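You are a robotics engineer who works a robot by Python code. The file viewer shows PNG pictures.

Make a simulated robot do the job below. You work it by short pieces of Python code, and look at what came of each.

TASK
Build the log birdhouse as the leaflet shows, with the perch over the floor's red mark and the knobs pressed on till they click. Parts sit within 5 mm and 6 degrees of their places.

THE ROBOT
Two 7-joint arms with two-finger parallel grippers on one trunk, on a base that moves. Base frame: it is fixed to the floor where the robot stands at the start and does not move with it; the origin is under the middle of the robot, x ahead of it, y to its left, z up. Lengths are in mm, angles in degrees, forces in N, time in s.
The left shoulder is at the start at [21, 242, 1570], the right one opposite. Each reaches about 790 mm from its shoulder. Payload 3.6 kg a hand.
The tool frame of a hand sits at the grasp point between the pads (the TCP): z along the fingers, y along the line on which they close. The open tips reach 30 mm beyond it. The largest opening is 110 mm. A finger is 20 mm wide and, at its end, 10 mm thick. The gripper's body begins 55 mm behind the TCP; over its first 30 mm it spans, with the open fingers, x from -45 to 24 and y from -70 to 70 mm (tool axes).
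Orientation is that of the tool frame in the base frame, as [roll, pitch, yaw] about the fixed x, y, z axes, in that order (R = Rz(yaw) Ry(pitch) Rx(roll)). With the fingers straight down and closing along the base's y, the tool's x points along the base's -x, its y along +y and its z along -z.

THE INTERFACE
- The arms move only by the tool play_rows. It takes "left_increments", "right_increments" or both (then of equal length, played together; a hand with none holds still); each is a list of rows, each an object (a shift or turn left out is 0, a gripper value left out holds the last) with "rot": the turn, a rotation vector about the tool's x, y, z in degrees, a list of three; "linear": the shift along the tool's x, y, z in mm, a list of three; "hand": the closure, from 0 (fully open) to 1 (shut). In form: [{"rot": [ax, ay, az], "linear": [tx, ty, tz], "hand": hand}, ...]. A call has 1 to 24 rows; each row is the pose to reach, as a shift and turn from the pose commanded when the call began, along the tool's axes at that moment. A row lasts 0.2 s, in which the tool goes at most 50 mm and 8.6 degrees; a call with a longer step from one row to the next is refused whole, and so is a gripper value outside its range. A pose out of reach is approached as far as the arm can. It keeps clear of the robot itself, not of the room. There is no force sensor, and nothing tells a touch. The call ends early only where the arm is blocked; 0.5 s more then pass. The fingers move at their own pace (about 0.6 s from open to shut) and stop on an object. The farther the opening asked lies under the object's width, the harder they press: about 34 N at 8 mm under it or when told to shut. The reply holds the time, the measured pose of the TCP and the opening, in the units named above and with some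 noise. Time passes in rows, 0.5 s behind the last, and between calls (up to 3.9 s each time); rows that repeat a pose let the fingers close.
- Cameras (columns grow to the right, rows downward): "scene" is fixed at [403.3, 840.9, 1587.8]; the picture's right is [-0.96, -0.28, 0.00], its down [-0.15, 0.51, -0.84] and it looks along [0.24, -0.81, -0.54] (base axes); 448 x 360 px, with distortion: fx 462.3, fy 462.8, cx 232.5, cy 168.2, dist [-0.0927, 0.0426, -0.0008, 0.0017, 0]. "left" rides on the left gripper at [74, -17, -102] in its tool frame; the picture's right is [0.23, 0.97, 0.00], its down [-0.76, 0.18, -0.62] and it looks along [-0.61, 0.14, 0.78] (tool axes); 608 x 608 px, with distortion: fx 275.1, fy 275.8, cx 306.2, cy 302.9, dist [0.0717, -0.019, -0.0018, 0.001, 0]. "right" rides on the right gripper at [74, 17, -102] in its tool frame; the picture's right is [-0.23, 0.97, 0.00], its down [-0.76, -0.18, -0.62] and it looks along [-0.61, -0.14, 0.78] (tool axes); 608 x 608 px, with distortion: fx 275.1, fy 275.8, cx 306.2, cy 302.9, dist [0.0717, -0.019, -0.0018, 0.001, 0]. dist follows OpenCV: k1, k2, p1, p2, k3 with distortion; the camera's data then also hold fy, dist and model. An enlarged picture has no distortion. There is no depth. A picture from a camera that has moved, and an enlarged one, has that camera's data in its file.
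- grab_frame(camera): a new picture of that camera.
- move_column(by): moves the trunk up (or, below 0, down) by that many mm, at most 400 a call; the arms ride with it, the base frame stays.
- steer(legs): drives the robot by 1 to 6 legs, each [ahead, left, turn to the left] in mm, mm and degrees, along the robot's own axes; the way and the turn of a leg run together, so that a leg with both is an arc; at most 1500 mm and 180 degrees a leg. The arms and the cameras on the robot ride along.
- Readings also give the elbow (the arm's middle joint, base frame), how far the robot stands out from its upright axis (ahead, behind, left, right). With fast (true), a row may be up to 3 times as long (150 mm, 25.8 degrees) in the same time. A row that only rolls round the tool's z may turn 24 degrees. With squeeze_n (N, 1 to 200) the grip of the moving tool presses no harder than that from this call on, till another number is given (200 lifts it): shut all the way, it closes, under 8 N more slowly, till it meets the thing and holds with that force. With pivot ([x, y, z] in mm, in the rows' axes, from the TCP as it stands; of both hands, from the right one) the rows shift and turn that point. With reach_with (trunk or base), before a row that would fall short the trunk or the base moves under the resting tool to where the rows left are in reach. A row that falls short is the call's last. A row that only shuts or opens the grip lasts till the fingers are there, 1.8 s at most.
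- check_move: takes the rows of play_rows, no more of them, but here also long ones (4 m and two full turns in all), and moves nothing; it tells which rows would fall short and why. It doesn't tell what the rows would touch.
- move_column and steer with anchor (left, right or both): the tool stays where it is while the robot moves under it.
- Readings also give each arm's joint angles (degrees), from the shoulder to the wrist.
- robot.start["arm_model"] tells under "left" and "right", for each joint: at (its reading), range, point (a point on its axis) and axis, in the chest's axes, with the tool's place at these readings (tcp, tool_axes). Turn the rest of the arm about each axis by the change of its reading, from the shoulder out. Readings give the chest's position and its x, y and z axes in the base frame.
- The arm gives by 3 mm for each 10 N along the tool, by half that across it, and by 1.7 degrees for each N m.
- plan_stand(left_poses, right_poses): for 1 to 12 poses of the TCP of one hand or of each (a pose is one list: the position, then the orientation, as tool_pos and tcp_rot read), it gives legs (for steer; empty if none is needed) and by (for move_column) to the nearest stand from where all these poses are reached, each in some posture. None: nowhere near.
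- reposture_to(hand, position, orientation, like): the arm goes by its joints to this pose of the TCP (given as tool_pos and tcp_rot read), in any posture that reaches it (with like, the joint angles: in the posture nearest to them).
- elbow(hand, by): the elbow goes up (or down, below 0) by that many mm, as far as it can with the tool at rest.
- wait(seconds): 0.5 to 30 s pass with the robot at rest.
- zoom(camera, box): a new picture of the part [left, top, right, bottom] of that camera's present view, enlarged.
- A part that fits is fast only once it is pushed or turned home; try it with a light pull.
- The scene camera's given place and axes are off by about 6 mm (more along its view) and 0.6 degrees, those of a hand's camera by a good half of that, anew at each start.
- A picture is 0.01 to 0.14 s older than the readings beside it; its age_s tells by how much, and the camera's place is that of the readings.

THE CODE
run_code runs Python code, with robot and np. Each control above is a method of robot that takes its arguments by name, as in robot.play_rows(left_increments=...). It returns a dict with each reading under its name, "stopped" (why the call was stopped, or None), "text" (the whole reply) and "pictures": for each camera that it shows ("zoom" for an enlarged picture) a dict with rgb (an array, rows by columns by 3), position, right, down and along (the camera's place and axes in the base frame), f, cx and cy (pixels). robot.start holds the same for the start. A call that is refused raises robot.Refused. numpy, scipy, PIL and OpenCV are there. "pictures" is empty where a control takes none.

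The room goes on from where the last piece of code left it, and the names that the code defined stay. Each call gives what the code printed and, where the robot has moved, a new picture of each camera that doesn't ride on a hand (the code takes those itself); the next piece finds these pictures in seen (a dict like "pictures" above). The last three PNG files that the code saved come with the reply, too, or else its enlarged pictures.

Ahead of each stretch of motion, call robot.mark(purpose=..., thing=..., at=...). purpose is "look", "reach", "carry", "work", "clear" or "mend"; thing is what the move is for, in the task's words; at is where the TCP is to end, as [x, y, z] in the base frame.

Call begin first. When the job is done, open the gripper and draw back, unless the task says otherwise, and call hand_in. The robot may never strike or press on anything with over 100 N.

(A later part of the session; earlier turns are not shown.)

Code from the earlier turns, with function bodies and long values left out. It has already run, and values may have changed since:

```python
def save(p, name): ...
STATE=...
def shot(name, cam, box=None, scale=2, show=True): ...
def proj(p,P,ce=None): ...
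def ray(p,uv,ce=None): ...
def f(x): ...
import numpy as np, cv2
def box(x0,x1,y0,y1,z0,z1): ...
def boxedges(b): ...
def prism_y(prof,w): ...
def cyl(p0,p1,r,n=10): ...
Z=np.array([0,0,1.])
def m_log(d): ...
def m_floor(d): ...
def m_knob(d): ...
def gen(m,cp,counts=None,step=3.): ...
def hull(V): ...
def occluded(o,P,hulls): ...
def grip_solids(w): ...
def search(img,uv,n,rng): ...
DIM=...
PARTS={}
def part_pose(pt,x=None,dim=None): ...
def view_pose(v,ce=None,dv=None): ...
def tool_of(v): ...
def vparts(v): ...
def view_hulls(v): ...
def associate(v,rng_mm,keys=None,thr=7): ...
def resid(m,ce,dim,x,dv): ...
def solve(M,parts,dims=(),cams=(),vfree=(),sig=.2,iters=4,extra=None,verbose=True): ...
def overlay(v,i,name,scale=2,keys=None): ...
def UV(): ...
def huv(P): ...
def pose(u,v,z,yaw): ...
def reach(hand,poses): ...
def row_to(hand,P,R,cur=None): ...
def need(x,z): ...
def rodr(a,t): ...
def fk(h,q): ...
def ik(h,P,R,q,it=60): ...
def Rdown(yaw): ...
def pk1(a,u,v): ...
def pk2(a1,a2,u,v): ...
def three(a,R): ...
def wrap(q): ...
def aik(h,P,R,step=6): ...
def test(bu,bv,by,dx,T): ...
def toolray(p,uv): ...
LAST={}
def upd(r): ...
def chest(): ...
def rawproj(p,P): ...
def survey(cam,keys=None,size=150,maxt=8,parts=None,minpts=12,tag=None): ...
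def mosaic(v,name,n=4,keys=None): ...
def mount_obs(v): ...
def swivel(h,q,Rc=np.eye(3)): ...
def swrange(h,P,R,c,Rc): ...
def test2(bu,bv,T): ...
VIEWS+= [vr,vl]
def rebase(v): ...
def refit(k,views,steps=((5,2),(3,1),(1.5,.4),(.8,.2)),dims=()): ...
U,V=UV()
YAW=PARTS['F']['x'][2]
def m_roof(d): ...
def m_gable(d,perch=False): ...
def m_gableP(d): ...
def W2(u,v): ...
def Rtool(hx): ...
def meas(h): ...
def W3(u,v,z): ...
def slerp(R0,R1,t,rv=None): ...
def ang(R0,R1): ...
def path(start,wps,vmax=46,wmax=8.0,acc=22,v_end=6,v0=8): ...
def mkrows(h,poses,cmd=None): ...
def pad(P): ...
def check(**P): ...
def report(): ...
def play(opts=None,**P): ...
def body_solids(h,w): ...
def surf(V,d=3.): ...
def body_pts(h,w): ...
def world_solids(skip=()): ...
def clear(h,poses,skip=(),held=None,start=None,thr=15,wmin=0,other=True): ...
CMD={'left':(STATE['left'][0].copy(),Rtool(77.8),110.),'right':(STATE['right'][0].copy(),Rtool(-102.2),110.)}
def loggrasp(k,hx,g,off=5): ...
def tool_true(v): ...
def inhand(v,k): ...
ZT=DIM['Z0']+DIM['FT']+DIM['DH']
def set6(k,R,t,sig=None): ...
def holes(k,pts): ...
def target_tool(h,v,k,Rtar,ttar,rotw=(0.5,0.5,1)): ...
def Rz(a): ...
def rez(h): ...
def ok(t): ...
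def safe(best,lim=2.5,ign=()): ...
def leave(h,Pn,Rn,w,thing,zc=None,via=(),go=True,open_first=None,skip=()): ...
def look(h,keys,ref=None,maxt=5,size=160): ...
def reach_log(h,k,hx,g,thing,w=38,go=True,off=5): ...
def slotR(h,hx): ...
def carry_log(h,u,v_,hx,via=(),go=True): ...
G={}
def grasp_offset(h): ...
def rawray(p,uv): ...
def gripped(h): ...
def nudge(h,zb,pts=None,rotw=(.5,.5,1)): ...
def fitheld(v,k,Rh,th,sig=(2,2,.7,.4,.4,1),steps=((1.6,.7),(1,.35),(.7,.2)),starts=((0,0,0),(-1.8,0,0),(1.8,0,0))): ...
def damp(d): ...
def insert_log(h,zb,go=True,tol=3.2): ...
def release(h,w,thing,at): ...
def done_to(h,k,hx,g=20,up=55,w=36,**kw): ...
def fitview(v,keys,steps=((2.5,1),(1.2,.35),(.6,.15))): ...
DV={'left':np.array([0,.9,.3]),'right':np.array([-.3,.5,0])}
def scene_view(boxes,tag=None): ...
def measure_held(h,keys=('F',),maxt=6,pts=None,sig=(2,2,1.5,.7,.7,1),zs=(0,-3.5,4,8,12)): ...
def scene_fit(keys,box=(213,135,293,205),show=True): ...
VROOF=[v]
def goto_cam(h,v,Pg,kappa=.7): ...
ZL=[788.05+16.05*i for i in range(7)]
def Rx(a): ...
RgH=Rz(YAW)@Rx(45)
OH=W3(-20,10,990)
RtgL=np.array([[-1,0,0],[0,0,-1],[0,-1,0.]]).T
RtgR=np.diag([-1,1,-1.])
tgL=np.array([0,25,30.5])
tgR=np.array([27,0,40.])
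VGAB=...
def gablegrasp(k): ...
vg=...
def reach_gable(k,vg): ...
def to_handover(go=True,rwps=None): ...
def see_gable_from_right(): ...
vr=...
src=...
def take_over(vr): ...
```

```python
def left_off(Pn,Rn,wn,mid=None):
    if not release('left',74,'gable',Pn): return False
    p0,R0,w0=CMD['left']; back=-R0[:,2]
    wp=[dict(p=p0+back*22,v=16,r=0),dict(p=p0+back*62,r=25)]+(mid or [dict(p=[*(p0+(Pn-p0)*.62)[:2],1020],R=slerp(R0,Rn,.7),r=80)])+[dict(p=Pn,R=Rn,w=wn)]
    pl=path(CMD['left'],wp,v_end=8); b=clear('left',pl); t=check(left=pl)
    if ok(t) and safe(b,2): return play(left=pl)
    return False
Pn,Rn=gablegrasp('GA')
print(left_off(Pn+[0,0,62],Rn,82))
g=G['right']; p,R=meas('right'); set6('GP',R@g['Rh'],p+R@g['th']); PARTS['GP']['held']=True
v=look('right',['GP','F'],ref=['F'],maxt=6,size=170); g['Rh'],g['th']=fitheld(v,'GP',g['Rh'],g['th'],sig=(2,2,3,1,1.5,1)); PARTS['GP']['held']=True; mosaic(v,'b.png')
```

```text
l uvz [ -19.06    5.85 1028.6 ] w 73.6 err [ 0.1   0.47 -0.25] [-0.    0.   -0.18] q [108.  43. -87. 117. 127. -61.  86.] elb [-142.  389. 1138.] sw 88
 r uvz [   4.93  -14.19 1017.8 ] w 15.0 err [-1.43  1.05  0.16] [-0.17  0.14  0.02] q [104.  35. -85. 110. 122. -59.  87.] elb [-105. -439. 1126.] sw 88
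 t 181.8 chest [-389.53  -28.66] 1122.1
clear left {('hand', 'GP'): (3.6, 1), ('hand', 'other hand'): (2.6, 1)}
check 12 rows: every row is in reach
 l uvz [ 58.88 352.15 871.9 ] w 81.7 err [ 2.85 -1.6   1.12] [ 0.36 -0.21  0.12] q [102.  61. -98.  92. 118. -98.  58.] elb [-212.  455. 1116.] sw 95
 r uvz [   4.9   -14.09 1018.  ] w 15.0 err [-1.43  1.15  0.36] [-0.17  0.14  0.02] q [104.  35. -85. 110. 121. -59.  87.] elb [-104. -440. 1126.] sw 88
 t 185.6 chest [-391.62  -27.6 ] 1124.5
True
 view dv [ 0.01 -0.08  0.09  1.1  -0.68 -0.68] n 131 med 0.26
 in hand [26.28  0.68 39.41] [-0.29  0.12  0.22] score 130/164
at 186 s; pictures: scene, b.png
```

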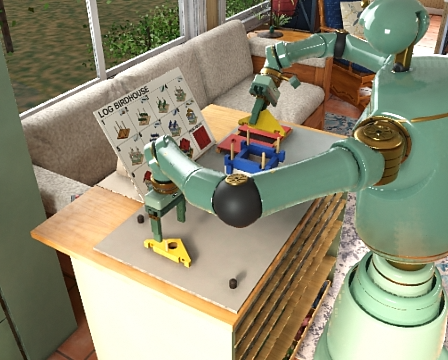

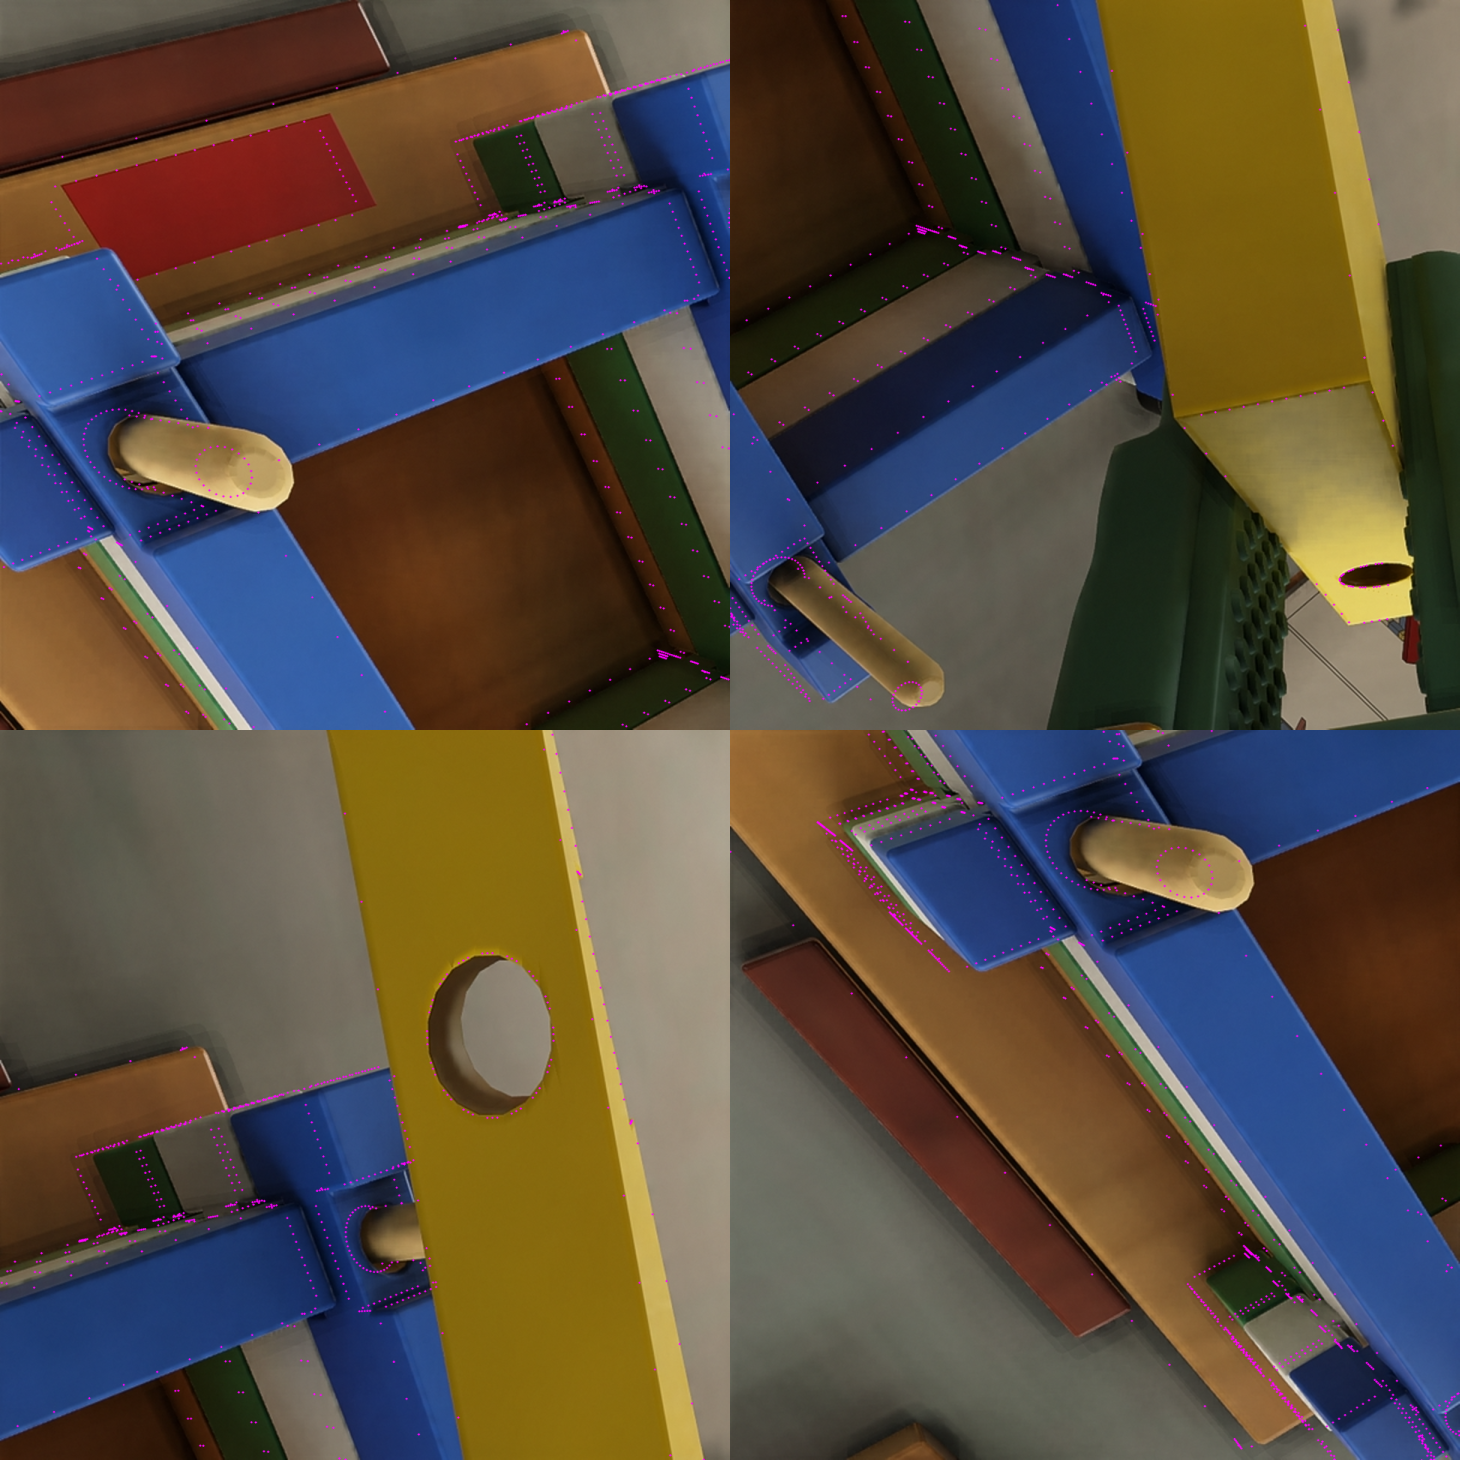

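```python
src=open('lib5.py').read()
src+=r'''
def fitview(v,keys,steps=((2.5,1),(1.2,.35),(.6,.15))):
    v['vsig']=np.array([.2]*3+[2.5]*3); best=None
    starts=[np.zeros(3)]+[s*3.*a for a in (U,V,Z) for s in (1,-1)]
    for i,s0_ in enumerate(starts):
        v['dv']=np.array([0,0,0,*s0_],float); M=[]
        for rng,sg in steps:
            M=associate(v,rng,keys)
            if sum(len(m['c']) for m in M)<25: M=[]; break
            solve(M,[],vfree=[v],sig=sg,verbose=False)
        if not M:
            if i==0: print(' view: no reference'); v['dv']=np.zeros(6); return
            continue
        r=np.concatenate([m['r'] for m in M]); sc=np.exp(-(r/.25)**2).sum()
        if best is None or sc>best[0]: best=(sc,v['dv'].copy(),len(r),np.median(np.abs(r)))
        if i==0 and best[3]<.125: break
    v['dv']=best[1]; print(' view dv',v['dv'],'n',best[2],'med %.2f'%best[3])
'''
open('lib5.py','w').write(src); exec(src)
for k,(u,v_,a,l) in dict(B1=(-50,0,90,4),B3=(50,0,90,4),B2=(0,-50,0,5),B4=(0,50,0,5)).items(): set6(k,Rz(YAW+a),W3(u,v_,ZL[l]))
fitview(v,['F']); VT=[v]
def carry_gable(u):
    h='right'; g=G[h]; k=g['k']; p0,R0,_=CMD[h]; Rt=Rtool(YAW-90); Rp=Rt@RtgR.T
    Pt=W3(u,0,ZT+5)-Rt@g['th']-DV[h]
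    pl=path((p0,R0,0.),[dict(p=Pt+[0,0,20],R=Rt,r=8),dict(p=Pt,v=9)],acc=16,v_end=5)
    b=clear(h,pl,skip=[k],held=(k,g['Rh'],g['th']),wmin=16); t=check(right=pl)
    if not(ok(t) and safe(b,3)): return None
    robot.mark(purpose='carry',thing='gable',at=Pt.round().tolist()); play(right=pl); g.update(u=u,v=0,Rp=Rp)
    if 13<LAST['right_grip_width']<16.5: return measure_held(h,maxt=7)
v=carry_gable(50)
if v: mosaic(v,'b.png'); save(v['full'],'a.png')
```

```text
view dv [-0.12 -0.24 -0.17 -0.87 -2.35 -2.54] n 216 med 0.09
clear right {('held', 'F'): (6.9, 17)}
check 17 rows: every row is in reach
 l uvz [ 58.93 352.37 871.6 ] w 81.7 err [ 2.09 -0.92  0.48] [ 0.36 -0.21  0.12] q [102.  61. -98.  93. 118. -98.  58.] elb [-209.  455. 1116.] sw 95
 r uvz [ 52.71  24.37 989.  ] w 15.0 err [ 1.25 -1.81  1.54] [-0.15  0.24 -0.08] q [ 108.    1.  -87.   73.  133. -116.   22.] elb [ -67. -260. 1153.] sw 91
 t 189.4 chest [-391.56  -27.38] 1124.5
 view dv [ 0.12  0.02  0.03 -0.02 -0.28 -1.14] n 114 med 0.07
 in hand [26.19  0.65 39.55] was [26.28  0.68 39.41] [-0.09 -0.16 -0.06] score 124/166
 holes [array([ 52.07,  48.06, 955.95]), array([ 51.69, -51.94, 956.04])]
at 189 s; pictures: scene, b.png, a.png
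```

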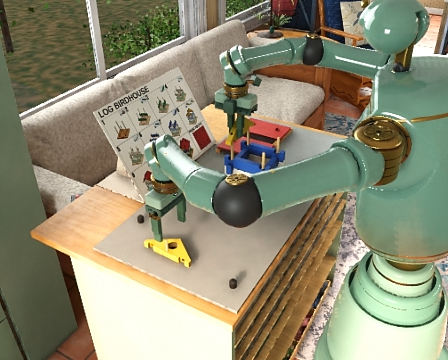

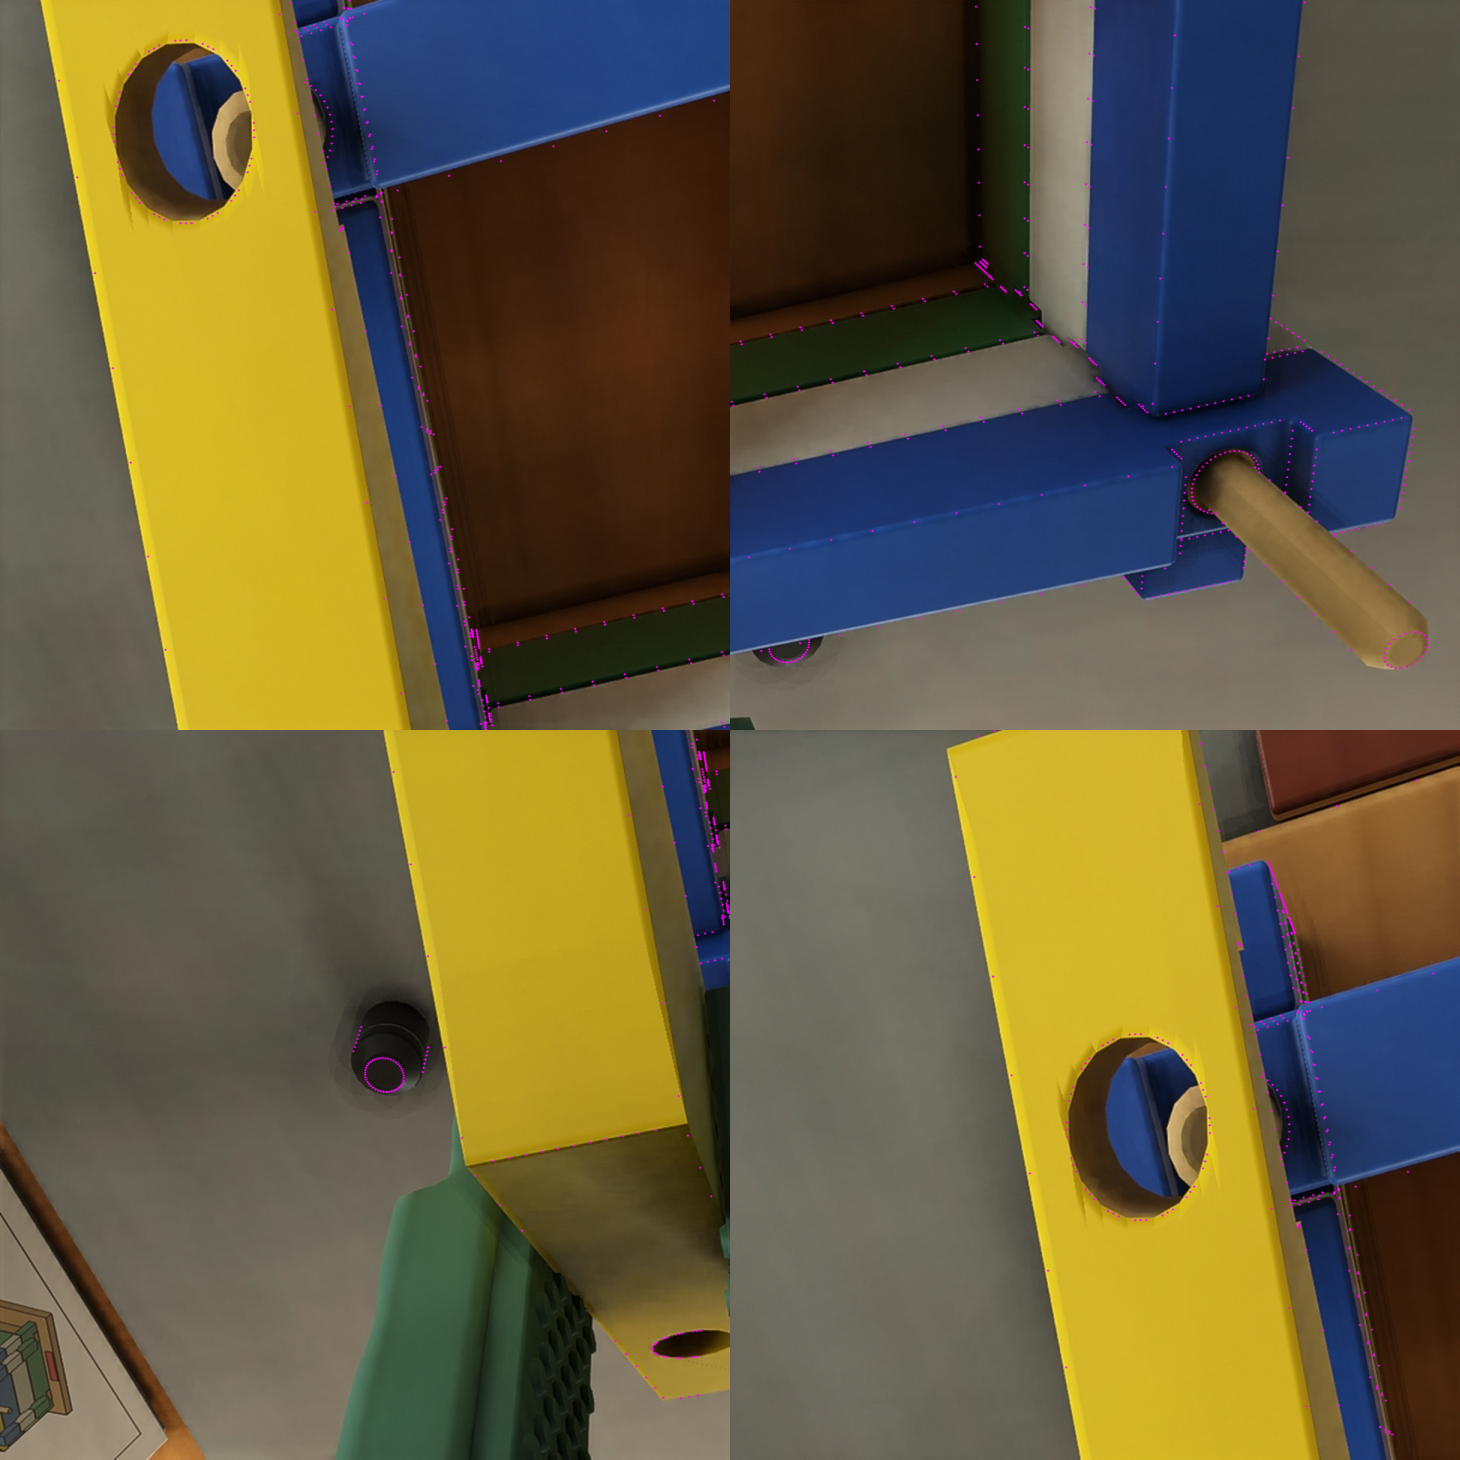

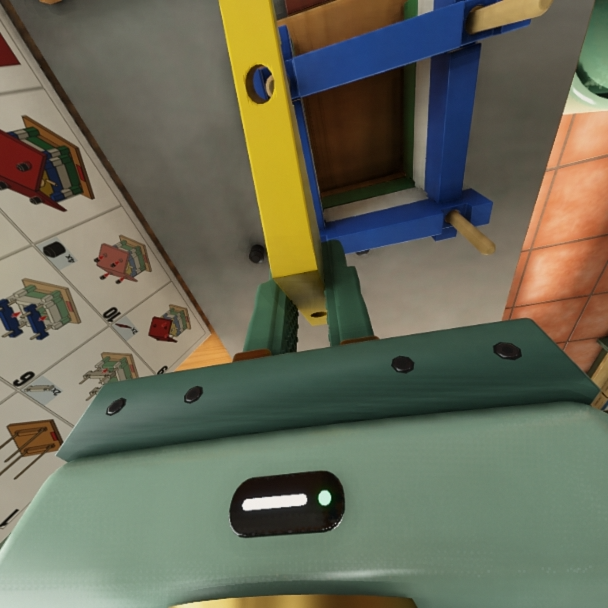

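```python
r=insert_log('right',ZL[6]); print(r); save(G['right']['view']['full'],'a.png')
vs=scene_fit(['GP'],box=(213,130,288,190))
```

```text
corr uvz [-2.02  1.94 -5.44] rot [-0.03 -0.18  0.22]
clear right {('hand', 'F'): (10.9, 5), ('hand', 'B4'): (5.5, 5), ('hand', 'B3'): (12.6, 6)}
check 6 rows: every row is in reach
 l uvz [ 58.81 352.44 871.8 ] w 81.7 err [ 1.99 -0.82  0.68] [ 0.36 -0.21  0.12] q [102.  61. -98.  93. 118. -98.  58.] elb [-209.  455. 1116.] sw 95
 r uvz [ 49.4  27.2 922.2] w 15.0 err [-0.9   0.94 -2.84] [-0.07  0.21 -0.2 ] q [ 101.    1.  -88.   75.  123. -109.   20.] elb [ -69. -261. 1111.] sw 88
 t 191.0 chest [-391.88  -27.35] 1124.6
 view dv [ 0.18 -0.02 -0.1  -0.07 -1.51  0.48] n 116 med 0.07
 in hand [26.26  0.56 39.38] was [26.19  0.   39.55] [-0.12 -0.05 -0.18] score 87/118
 holes [array([ 49.3,  49.8, 891. ]), array([ 49.1 , -50.2 , 890.99])]
 bottom 883.5 want 884.3
True
 view dv [-0.01 -0.   -0.01  0.1  -0.11  0.11] n 121 med 0.08
 scene GP [49.8  -0.05] 883.7 [ 0.19  0.13 -0.25] score 76/105
at 191 s; pictures: scene, a.png, s.png
```

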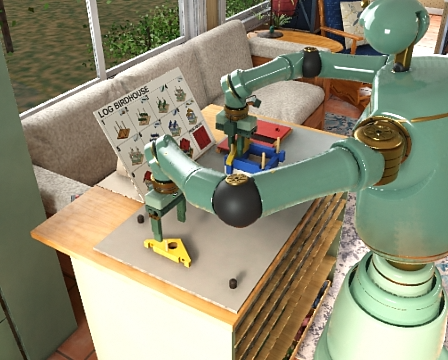

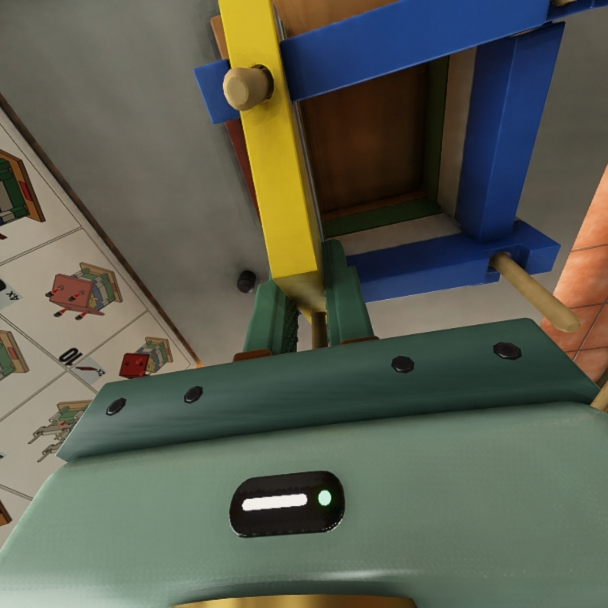

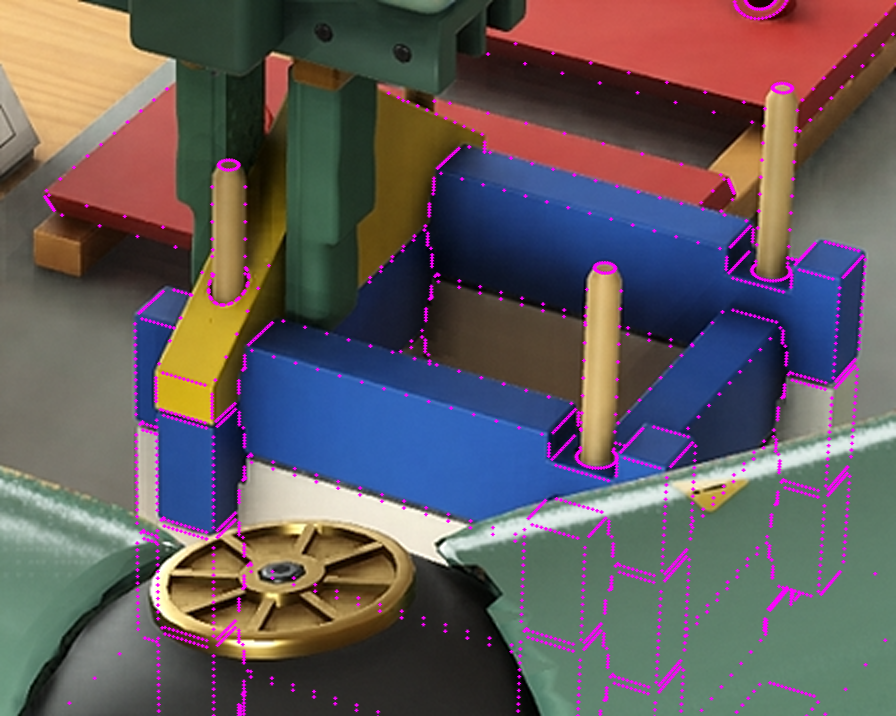

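```python
set6('GP',G['right']['Rp'],W3(50,0,883.8))
RR=RgH@RtgR; Pw=OH+RgH@(tgR+[0,0,105])-15*V
if release('right',36,'gable',Pw):
    r=leave('right',Pw,RR,38,'gable',centre=False,zc=1000); print(r is True)
    vg=look('left',['GA'],maxt=5); VGAB.append(vg); refit('GA',[vg],((1.5,.5),(.8,.2)))
    if r is True: print(reach_gable('GA',vg))
```

```text
l uvz [ 58.85 352.25 871.6 ] w 81.7 err [ 1.99 -1.02  0.48] [ 0.36 -0.21  0.12] q [102.  61. -98.  93. 118. -98.  58.] elb [-209.  455. 1116.] sw 95
 r uvz [ 50.1   27.26 921.5 ] w 36.1 err [-0.2   0.84 -3.54] [-0.05  0.3  -0.2 ] q [ 101.    1.  -89.   75.  123. -109.   20.] elb [ -67. -263. 1112.] sw 89
 t 191.5 chest [-391.64  -27.5 ] 1124.5
clear right {('hand', 'GP'): (9.7, 2)}
check 18 rows: every row is in reach
 l uvz [ 58.83 352.34 871.6 ] w 81.7 err [ 1.99 -0.92  0.48] [ 0.36 -0.21  0.12] q [102.  61. -98.  93. 118. -98.  58.] elb [-209.  455. 1116.] sw 95
 r uvz [   6.04 -106.27 1091.7 ] w 37.0 err [-0.65  1.44 -0.83] [-0.37  0.19  0.02] q [111.  48. -80. 111. 141. -72.  81.] elb [-152. -499. 1157.] sw 86
 t 195.7 chest [-391.71  -27.62] 1124.5
True
 view dv [ 0.12  0.07  0.06 -0.73  0.36  1.83] n 298 med 0.07
n 304 med 0.075 in.3 0.85
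GA [804.68  67.41 -16.04] [0.06 0.05 0.08]
clear left {('hand', 'GA'): (8.2, 4), ('hand', 'table'): (1.0, 4)}
check 4 rows: every row is in reach
 l uvz [ 54.74 354.07 808.9 ] w 59.8 err [-1.01  1.59  1.98] [ 0.07 -0.12  0.14] q [ 94.  60. -98.  90. 110. -88.  54.] elb [-210.  451. 1088.] sw 98
 r uvz [   5.92 -106.2  1091.6 ] w 37.0 err [-0.56  1.11 -0.68] [-0.37  0.19  0.12] q [111.  48. -80. 111. 141. -72.  81.] elb [-151. -502. 1159.] sw 86
 t 197.8 chest [-391.89  -27.76] 1124.6
 view: no reference
 in hand [-1.18 30.56 24.72] [ 0.17 -0.04  0.14] score 206/259
True
at 198 s; pictures: scene, a.png
```

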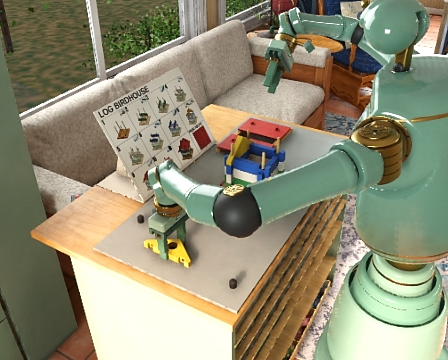

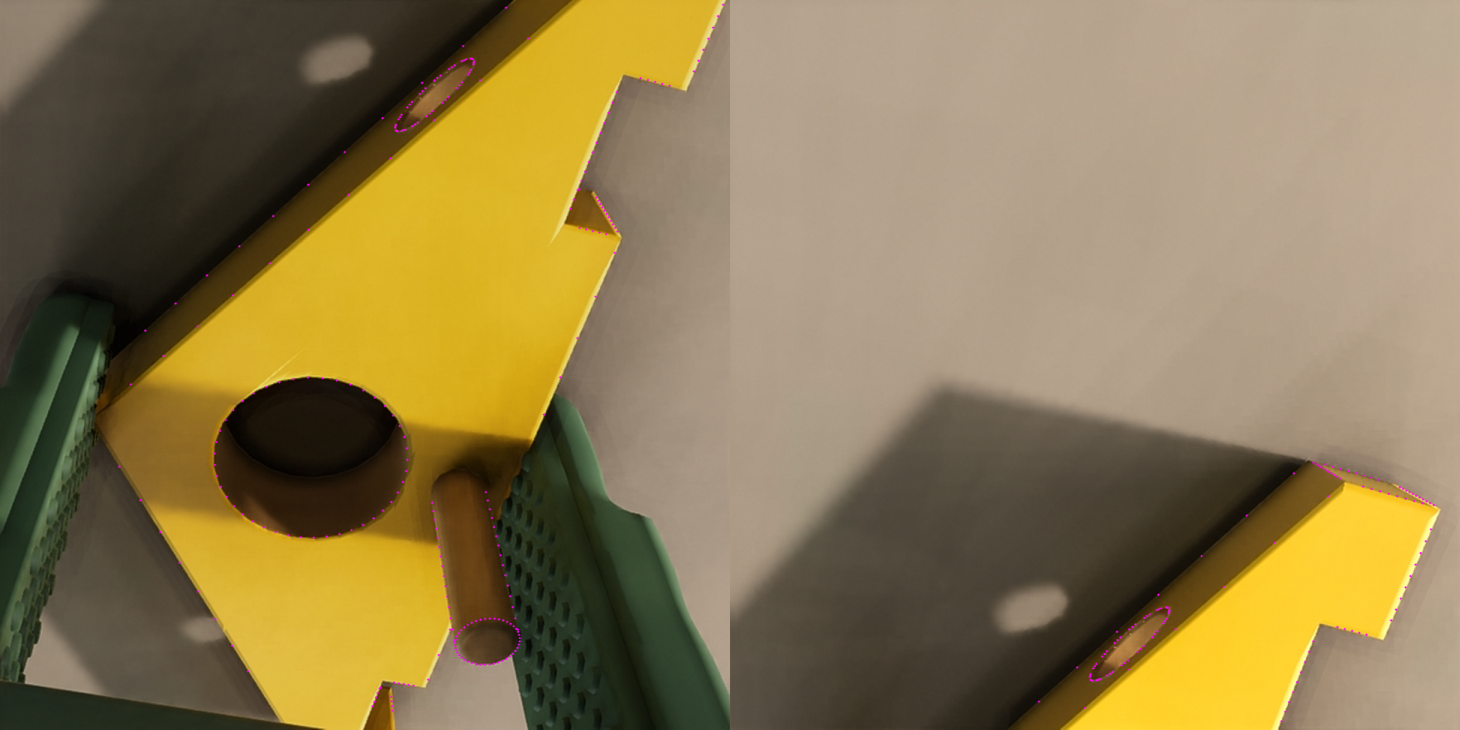

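```python
if to_handover(): vr=see_gable_from_right()
```

```text
clear left {('hand', 'table'): (3.8, 1), ('held', 'table'): (1.2, 1), ('hand', 'other hand'): (7.0, 16)}
clear right {}
check 16 rows: every row is in reach
 l uvz [ -21.06    4.27 1027.5 ] w 59.8 err [-0.24 -0.69 -1.29] [0.12 0.08 0.12] q [108.  42. -86. 117. 126. -61.  87.] elb [-139.  387. 1140.] sw 88
 r uvz [   6.78  -69.68 1069.5 ] w 37.0 err [-0.32 -0.42  0.3 ] [-0.37  0.19  0.12] q [110.  43. -83. 110. 135. -66.  83.] elb [-133. -481. 1152.] sw 88
 t 202.1 chest [-391.34  -28.36] 1123.3
 in hand [-1.21 30.6  24.56] [-0.33 -0.01 -0.03] score 211/258
 predicted in right frame [ 26.4   -1.12 112.72]
 in hand [ 27.85   1.26 113.27] [1.09 0.38 0.07] score 120/228
at 202 s; pictures: scene, a.png, b.png
```

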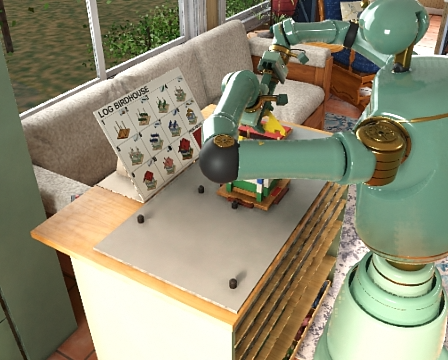

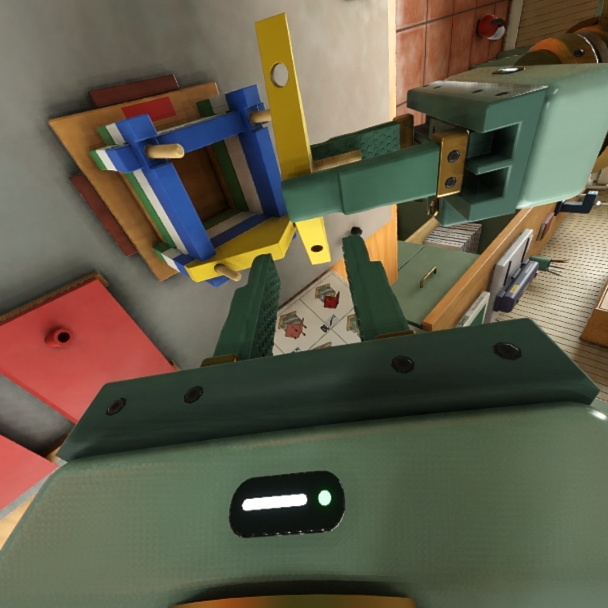

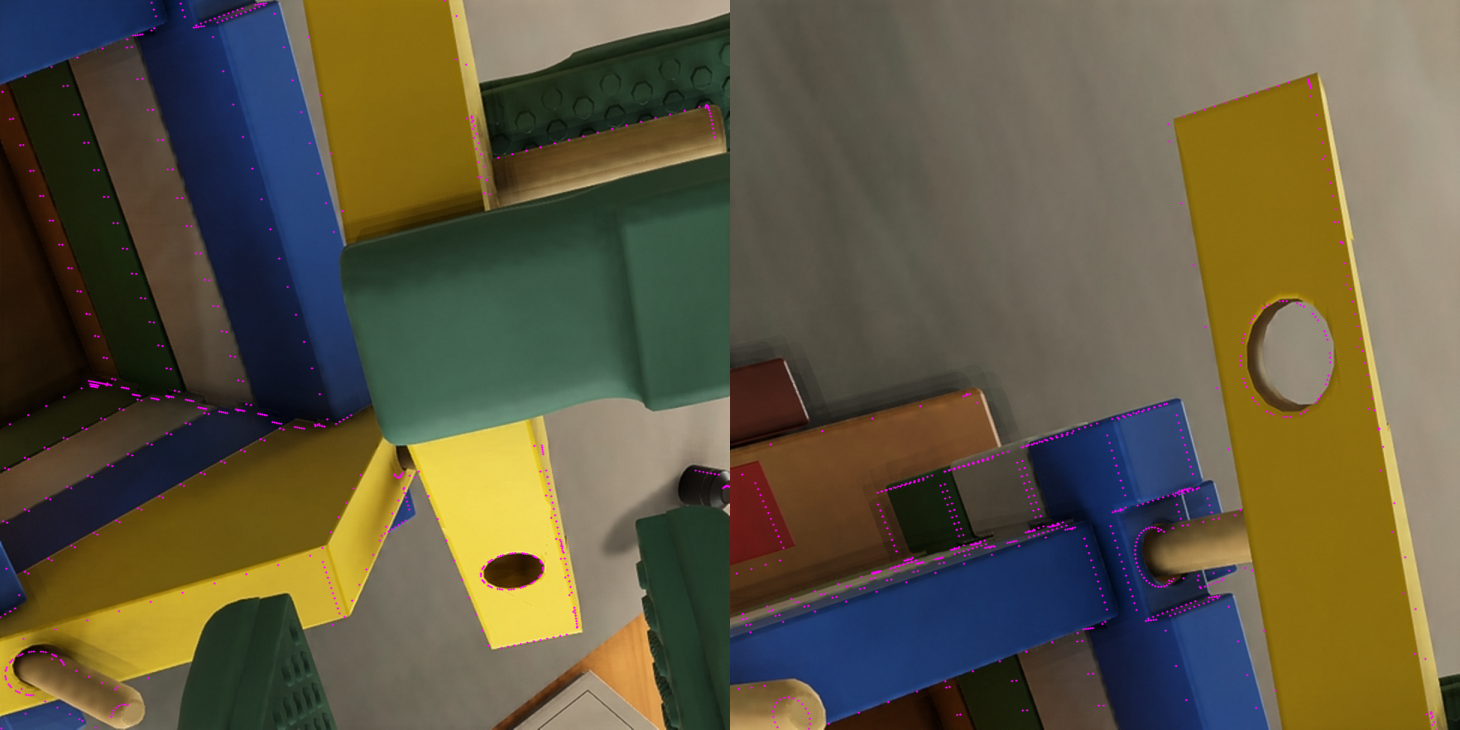

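```python
print(take_over(vr))
# roof model from the close views
DIM['BR']=8.7
dx=['RL','RW','RT','RS','RS2','BY','BZ','BR','BI','RZ','RA']
VR=VROOF+[VIEWS[0]]+[v for v in VIEWS if v['tag']=='R7']
for vv in VR: vv['parts']=[k for k in vv['parts'] if k in ('R1','R2','F')]
for rng,sg in [(1,.3),(.7,.2)]:
    M=sum([associate(vv,rng,['R1','R2'],thr=4) for vv in VR],[]); sd=solve(M,['R1','R2'],dx,sig=sg)
print({k:round(DIM[k],2) for k in dx},huv(PARTS['R1']['x']),huv(PARTS['R2']['x']))
c,Rc=chest()
def sw2(h,P,R,c):
    sol,D=aik(h,Rc.T@(P-c),Rc.T@R,step=5); ss=sorted([(swivel(h,x[1],Rc),x[0],x[1]) for x in sol if x[1][5]<0 and x[1][1]<115 and x[1][2]<20],key=lambda x:x[0])
    return round(D),[(round(s[0]),round(s[1]),int(s[2][6])) for s in ss if 40<s[0]<125][::3]
for dvb in (0,-110):
    cc=c+dvb*V; print('base',dvb)
    for hx in (90,-90):
        print(' L pick',hx,sw2('left',W3(80,-191,828),Rtool(YAW+hx),cc))
        Rf=Rz(YAW)@Rx(-35)@Rz(-YAW)@Rtool(YAW+hx+180); print(' L put ',hx,sw2('left',W3(50,50,932)-Rf[:,2]*25,Rf,cc))
        print(' R pick',hx,sw2('right',W3(80,-341,828),Rtool(YAW+hx),cc))
        Rf=Rz(YAW)@Rx(35)@Rz(-YAW)@Rtool(YAW+hx); print(' R put ',hx,sw2('right',W3(-50,-50,932)-Rf[:,2]*25,Rf,cc))
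```

```text
in hand [ 27.88   2.2  113.31] [-0.85 -0.26  0.03] score 165/261
[ 0.88  1.65 73.31]
clear right {('hand', 'GA'): (10.8, 3), ('hand', 'other hand'): (5.0, 5)}
check 5 rows: every row is in reach
 l uvz [ -20.98    4.8  1027.7 ] w 59.8 err [ 0.03  0.02 -0.7 ] [-0.    0.    0.12] q [108.  43. -86. 117. 126. -61.  87.] elb [-139.  386. 1139.] sw 88
 r uvz [   6.14  -14.12 1018.8 ] w 15.2 err [0.7  2.29 0.08] [-0.38 -0.32  0.22] q [105.  35. -87. 110. 122. -58.  86.] elb [-106. -440. 1134.] sw 90
 t 204.0 chest [-391.36  -28.26] 1123.3
True
n 1430 med 0.098 in.3 0.85
n 1428 med 0.095 in.3 0.87
{'RL': 169.36, 'RW': 106.34, 'RT': 10.28, 'RS': 7.3, 'RS2': 7.01, 'BY': -55.88, 'BZ': 15.99, 'BR': 8.89, 'BI': 5.28, 'RZ': 11.56, 'RA': 35.72} [ 130.08 -134.98] [ 129.87 -284.83]
base 0
 L pick 90 (617, [])
 L put  90 (427, [(40, 0, -171), (85, 7, 165), (100, 16, 155), (115, 18, 142)])
 R pick 90 (467, [(46, 2, 170), (61, 6, 166), (76, 10, 162), (91, 14, 158), (106, 19, 153), (121, 17, 147)])
 R put  90 (334, [(43, 18, -153), (58, 12, -160), (73, 6, -165), (88, 1, -171)])
 L pick -90 (617, [])
 L put  -90 (427, [(40, 41, 8), (55, 43, 0), (70, 41, -6), (85, 37, -14), (100, 29, -24), (115, 18, -37)])
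 R pick -90 (467, [(41, 16, -7), (56, 32, -12), (71, 48, -16), (86, 54, -20), (101, 45, -25), (116, 23, -30)])
 R put  -90 (334, [(43, 20, 26), (58, 20, 19), (73, 20, 14), (88, 20, 8), (103, 20, 2), (118, 20, -8)])
base -110
 L pick 90 (551, [(44, 14, 9), (59, 17, 9), (74, 18, 7), (89, 18, 4), (104, 17, 0), (119, 14, -5)])
 L put  90 (431, [(55, 0, 171), (70, 10, 162), (85, 19, 152), (100, 20, 141), (115, 8, 128)])
 R pick 90 (463, [(93, 0, 171), (108, 5, 167), (123, 11, 160)])
 R put  90 (381, [(44, 22, -150), (59, 19, -153), (74, 16, -156), (89, 12, -159), (104, 8, -164)])
 L pick -90 (551, [(44, 2, -170), (59, 1, -170)])
 L put  -90 (431, [(40, 31, 2), (55, 33, -8), (70, 32, -17), (85, 27, -27), (100, 20, -38), (115, 8, -51)])
 R pick -90 (463, [(43, 18, 6), (58, 34, 1), (73, 50, -2), (88, 53, -6), (103, 41, -11), (118, 23, -16)])
 R put  -90 (381, [(44, 31, 29), (59, 31, 26), (74, 31, 23), (89, 31, 20), (104, 31, 15), (119, 31, 7)])
at 204 s; pictures: scene
```

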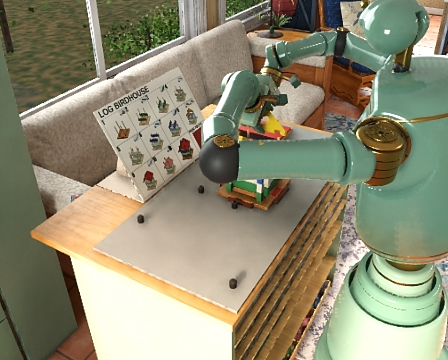

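```python
Pn=W3(60,175,1030); Rn=Rtool(YAW+90)
r=left_off(Pn,Rn,36,mid=[dict(p=W3(20,135,1060),R=slerp(CMD['left'][1],Rn,.5),r=40)]); print(r)
if r:
    g=G['right']; p,R=meas('right'); set6('GA',R@g['Rh'],p+R@g['th']); PARTS['GA']['held']=True
    v=rebase(survey('right',keys=['GA'],maxt=4,size=170)); v['dv']=np.zeros(6); g['Rh'],g['th']=fitheld(v,'GA',g['Rh'],g['th'],sig=(2,2,3,1,1.5,1)); PARTS['GA']['held']=True
    v=carry_gable(-50)
    if v: mosaic(v,'b.png'); save(v['full'],'a.png'); print('perch dir',part_pose(PARTS['GA'])[0][:,1]@U)
```

```text
l uvz [ -21.24    3.71 1027.2 ] w 73.8 err [-0.47 -0.98 -1.2 ] [-0.15  0.24  0.22] q [107.  42. -86. 117. 126. -61.  87.] elb [-140.  388. 1141.] sw 88
 r uvz [   6.07  -13.83 1019.2 ] w 15.1 err [0.49 1.9  0.45] [-0.48 -0.3   0.22] q [105.  35. -87. 110. 122. -58.  86.] elb [-106. -440. 1134.] sw 90
 t 204.6 chest [-391.24  -28.34] 1123.3
clear left {('hand', 'GA'): (5.5, 2), ('hand', 'other hand'): (4.1, 2)}
check 16 rows: every row is in reach
 l uvz [  58.62  175.72 1029.9 ] w 35.9 err [-1.18  1.01 -0.1 ] [ 0.22  0.05 -0.08] q [ 109.   39.  -80.   96.  144. -132.   15.] elb [-131.  373. 1157.] sw 83
 r uvz [   6.07  -13.83 1019.1 ] w 15.1 err [0.49 1.9  0.35] [-0.48 -0.3   0.22] q [105.  35. -87. 110. 122. -58.  86.] elb [-106. -440. 1134.] sw 90
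 t 208.7 chest [-391.27  -28.24] 1123.3
True
 in hand [26.8   0.61 39.34] [-0.24  0.49  0.01] score 199/251
clear right {('held', 'F'): (6.5, 17)}
check 17 rows: every row is in reach
 l uvz [  58.6   175.82 1029.6 ] w 35.9 err [-0.83  0.81 -0.37] [ 0.22  0.05 -0.08] q [ 109.   39.  -80.   96.  144. -132.   15.] elb [-131.  373. 1157.] sw 83
 r uvz [-49.89  26.17 986.4 ] w 15.1 err [-0.93  0.01 -0.99] [0.12 0.08 0.02] q [ 113.    5.  -90.   98.  135. -107.   38.] elb [ -73. -283. 1178.] sw 98
 t 212.5 chest [-391.19  -28.12] 1123.2
 view dv [-0.03 -0.17 -0.02 -0.55 -0.25  0.26] n 167 med 0.11
 in hand [26.78  0.73 39.36] was [26.8   0.61 39.34] [-0.18  0.04 -0.11] score 184/249
 holes [array([-50.76,  49.17, 954.45]), array([-50.57, -50.83, 955.17])]
perch dir -0.9999804228778508
at 213 s; pictures: scene, b.png, a.png
```

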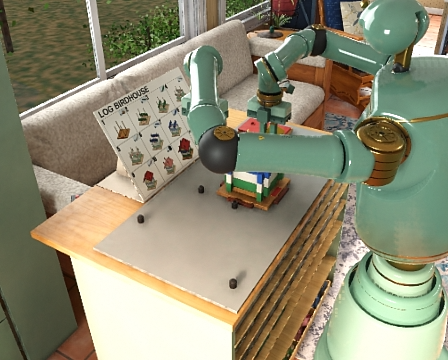

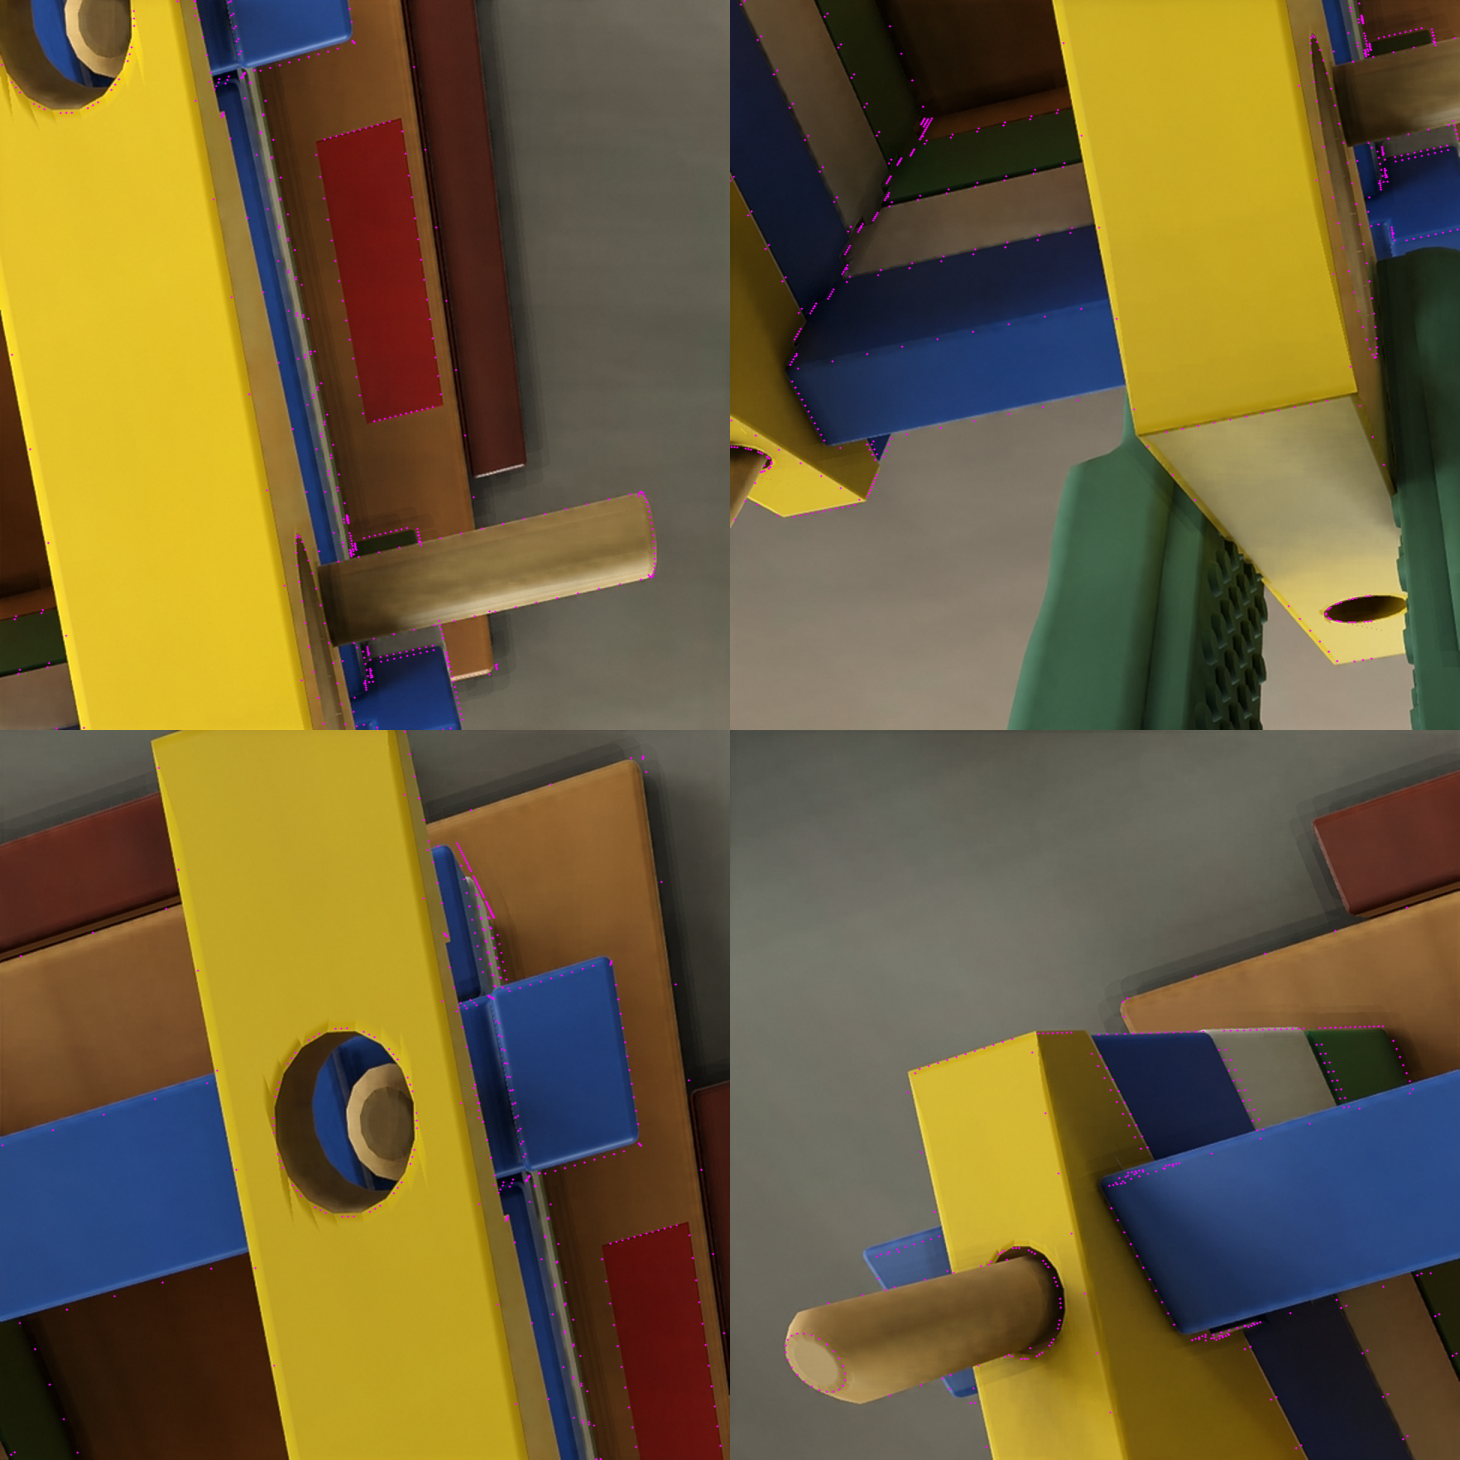

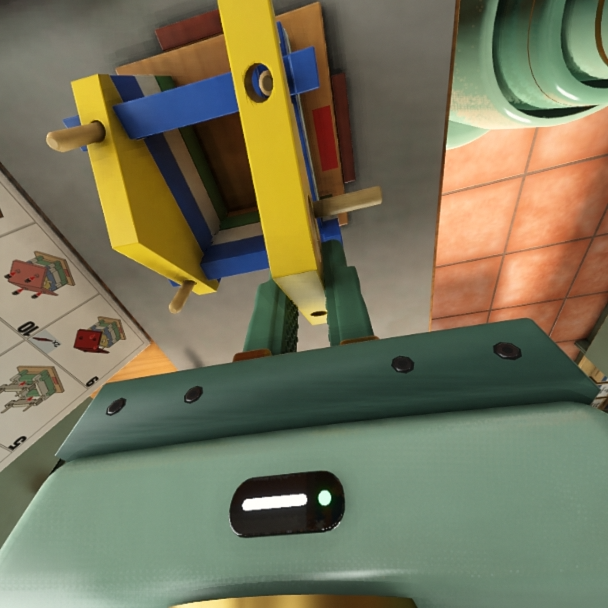

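```python
r=insert_log('right',883.8); print(r); save(G['right']['view']['full'],'a.png')
DIM['RA']=35.
def bushgrasp(k,hx,dz=0.):
    R,t=part_pose(PARTS[k]); a=PARTS[k]['x'][2]+hx
    return t+R@np.array([-50,DIM['BY']-2.,DIM['RT']+30+dz]),Rtool(a)
if r:
    Pn,Rn=bushgrasp('R2',-90); print(huv(Pn),Pn[2])
    if release('right',36,'gable',Pn+[0,0,35]):
        r=leave('right',Pn+[0,0,35],Rn,32,'gable',centre=False,zc=1000); print(r is True)
        v=look('right',['R2'],maxt=6); refit('R2',[v],((1.5,.5),(.8,.2))); mosaic(v,'b.png')
```

```text
corr uvz [ 0.69  0.8  -4.2 ] rot [ 0.1  -0.13 -0.1 ]
clear right {('hand', 'F'): (10.3, 5), ('hand', 'B4'): (5.1, 6), ('hand', 'B1'): (11.2, 6)}
check 6 rows: every row is in reach
 l uvz [  58.43  176.09 1029.7 ] w 35.9 err [-0.93  1.11 -0.27] [ 0.22  0.05 -0.08] q [ 109.   39.  -80.   96.  144. -132.   15.] elb [-131.  373. 1157.] sw 83
 r uvz [-49.66  25.61 924.2 ] w 15.1 err [-0.91 -1.13  0.54] [-0.07 -0.19  0.22] q [ 106.    5.  -94.   99.  124. -103.   37.] elb [ -68. -282. 1136.] sw 95
 t 214.1 chest [-391.43  -27.97] 1123.3
 view dv [ 0.06 -0.25 -0.09 -0.06 -0.02 -0.54] n 112 med 0.06
 in hand [26.78  0.8  39.35] was [26.78  0.   39.36] [-0.4   0.02 -0.19] score 147/201
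 holes [array([-49.79,  49.15, 891.67]), array([-49.41, -50.84, 892.19])]
 bottom 884.4 want 883.8
True
[  79.91 -342.74] 827.801499842641
 l uvz [  58.62  175.72 1029.6 ] w 35.9 err [-0.83  0.71 -0.37] [ 0.22  0.05 -0.08] q [ 109.   39.  -80.   96.  144. -132.   15.] elb [-131.  373. 1157.] sw 83
 r uvz [-50.16  24.68 925.  ] w 36.1 err [-1.61 -1.93  1.34] [-0.14 -0.07  0.23] q [ 106.    5.  -94.   99.  124. -103.   37.] elb [ -67. -286. 1136.] sw 95
 t 214.8 chest [-391.29  -28.14] 1123.3
clear right {('hand', 'GA'): (9.5, 1)}
check 13 rows: every row is in reach
 l uvz [  58.48  175.9  1029.7 ] w 35.9 err [-0.93  0.91 -0.27] [ 0.22  0.05 -0.08] q [ 109.   39.  -80.   96.  144. -132.   15.] elb [-131.  373. 1157.] sw 83
 r uvz [  78.98 -342.34  867.4 ] w 31.8 err [-0.82  0.6   4.6 ] [-0.36 -0.23  0.18] q [  89.   54.  -82.   93.  114. -104.  -18.] elb [-172. -520. 1071.] sw 88
 t 217.9 chest [-390.74  -28.73] 1121.6
True
 view dv [-0.01 -0.06  0.01 -0.14  0.01 -1.13] n 256 med 0.06
n 256 med 0.061 in.3 0.91
R2 [ 725.87 -600.22  -12.9 ] [0.09 0.06 0.06]
at 218 s; pictures: scene, a.png, b.png
```

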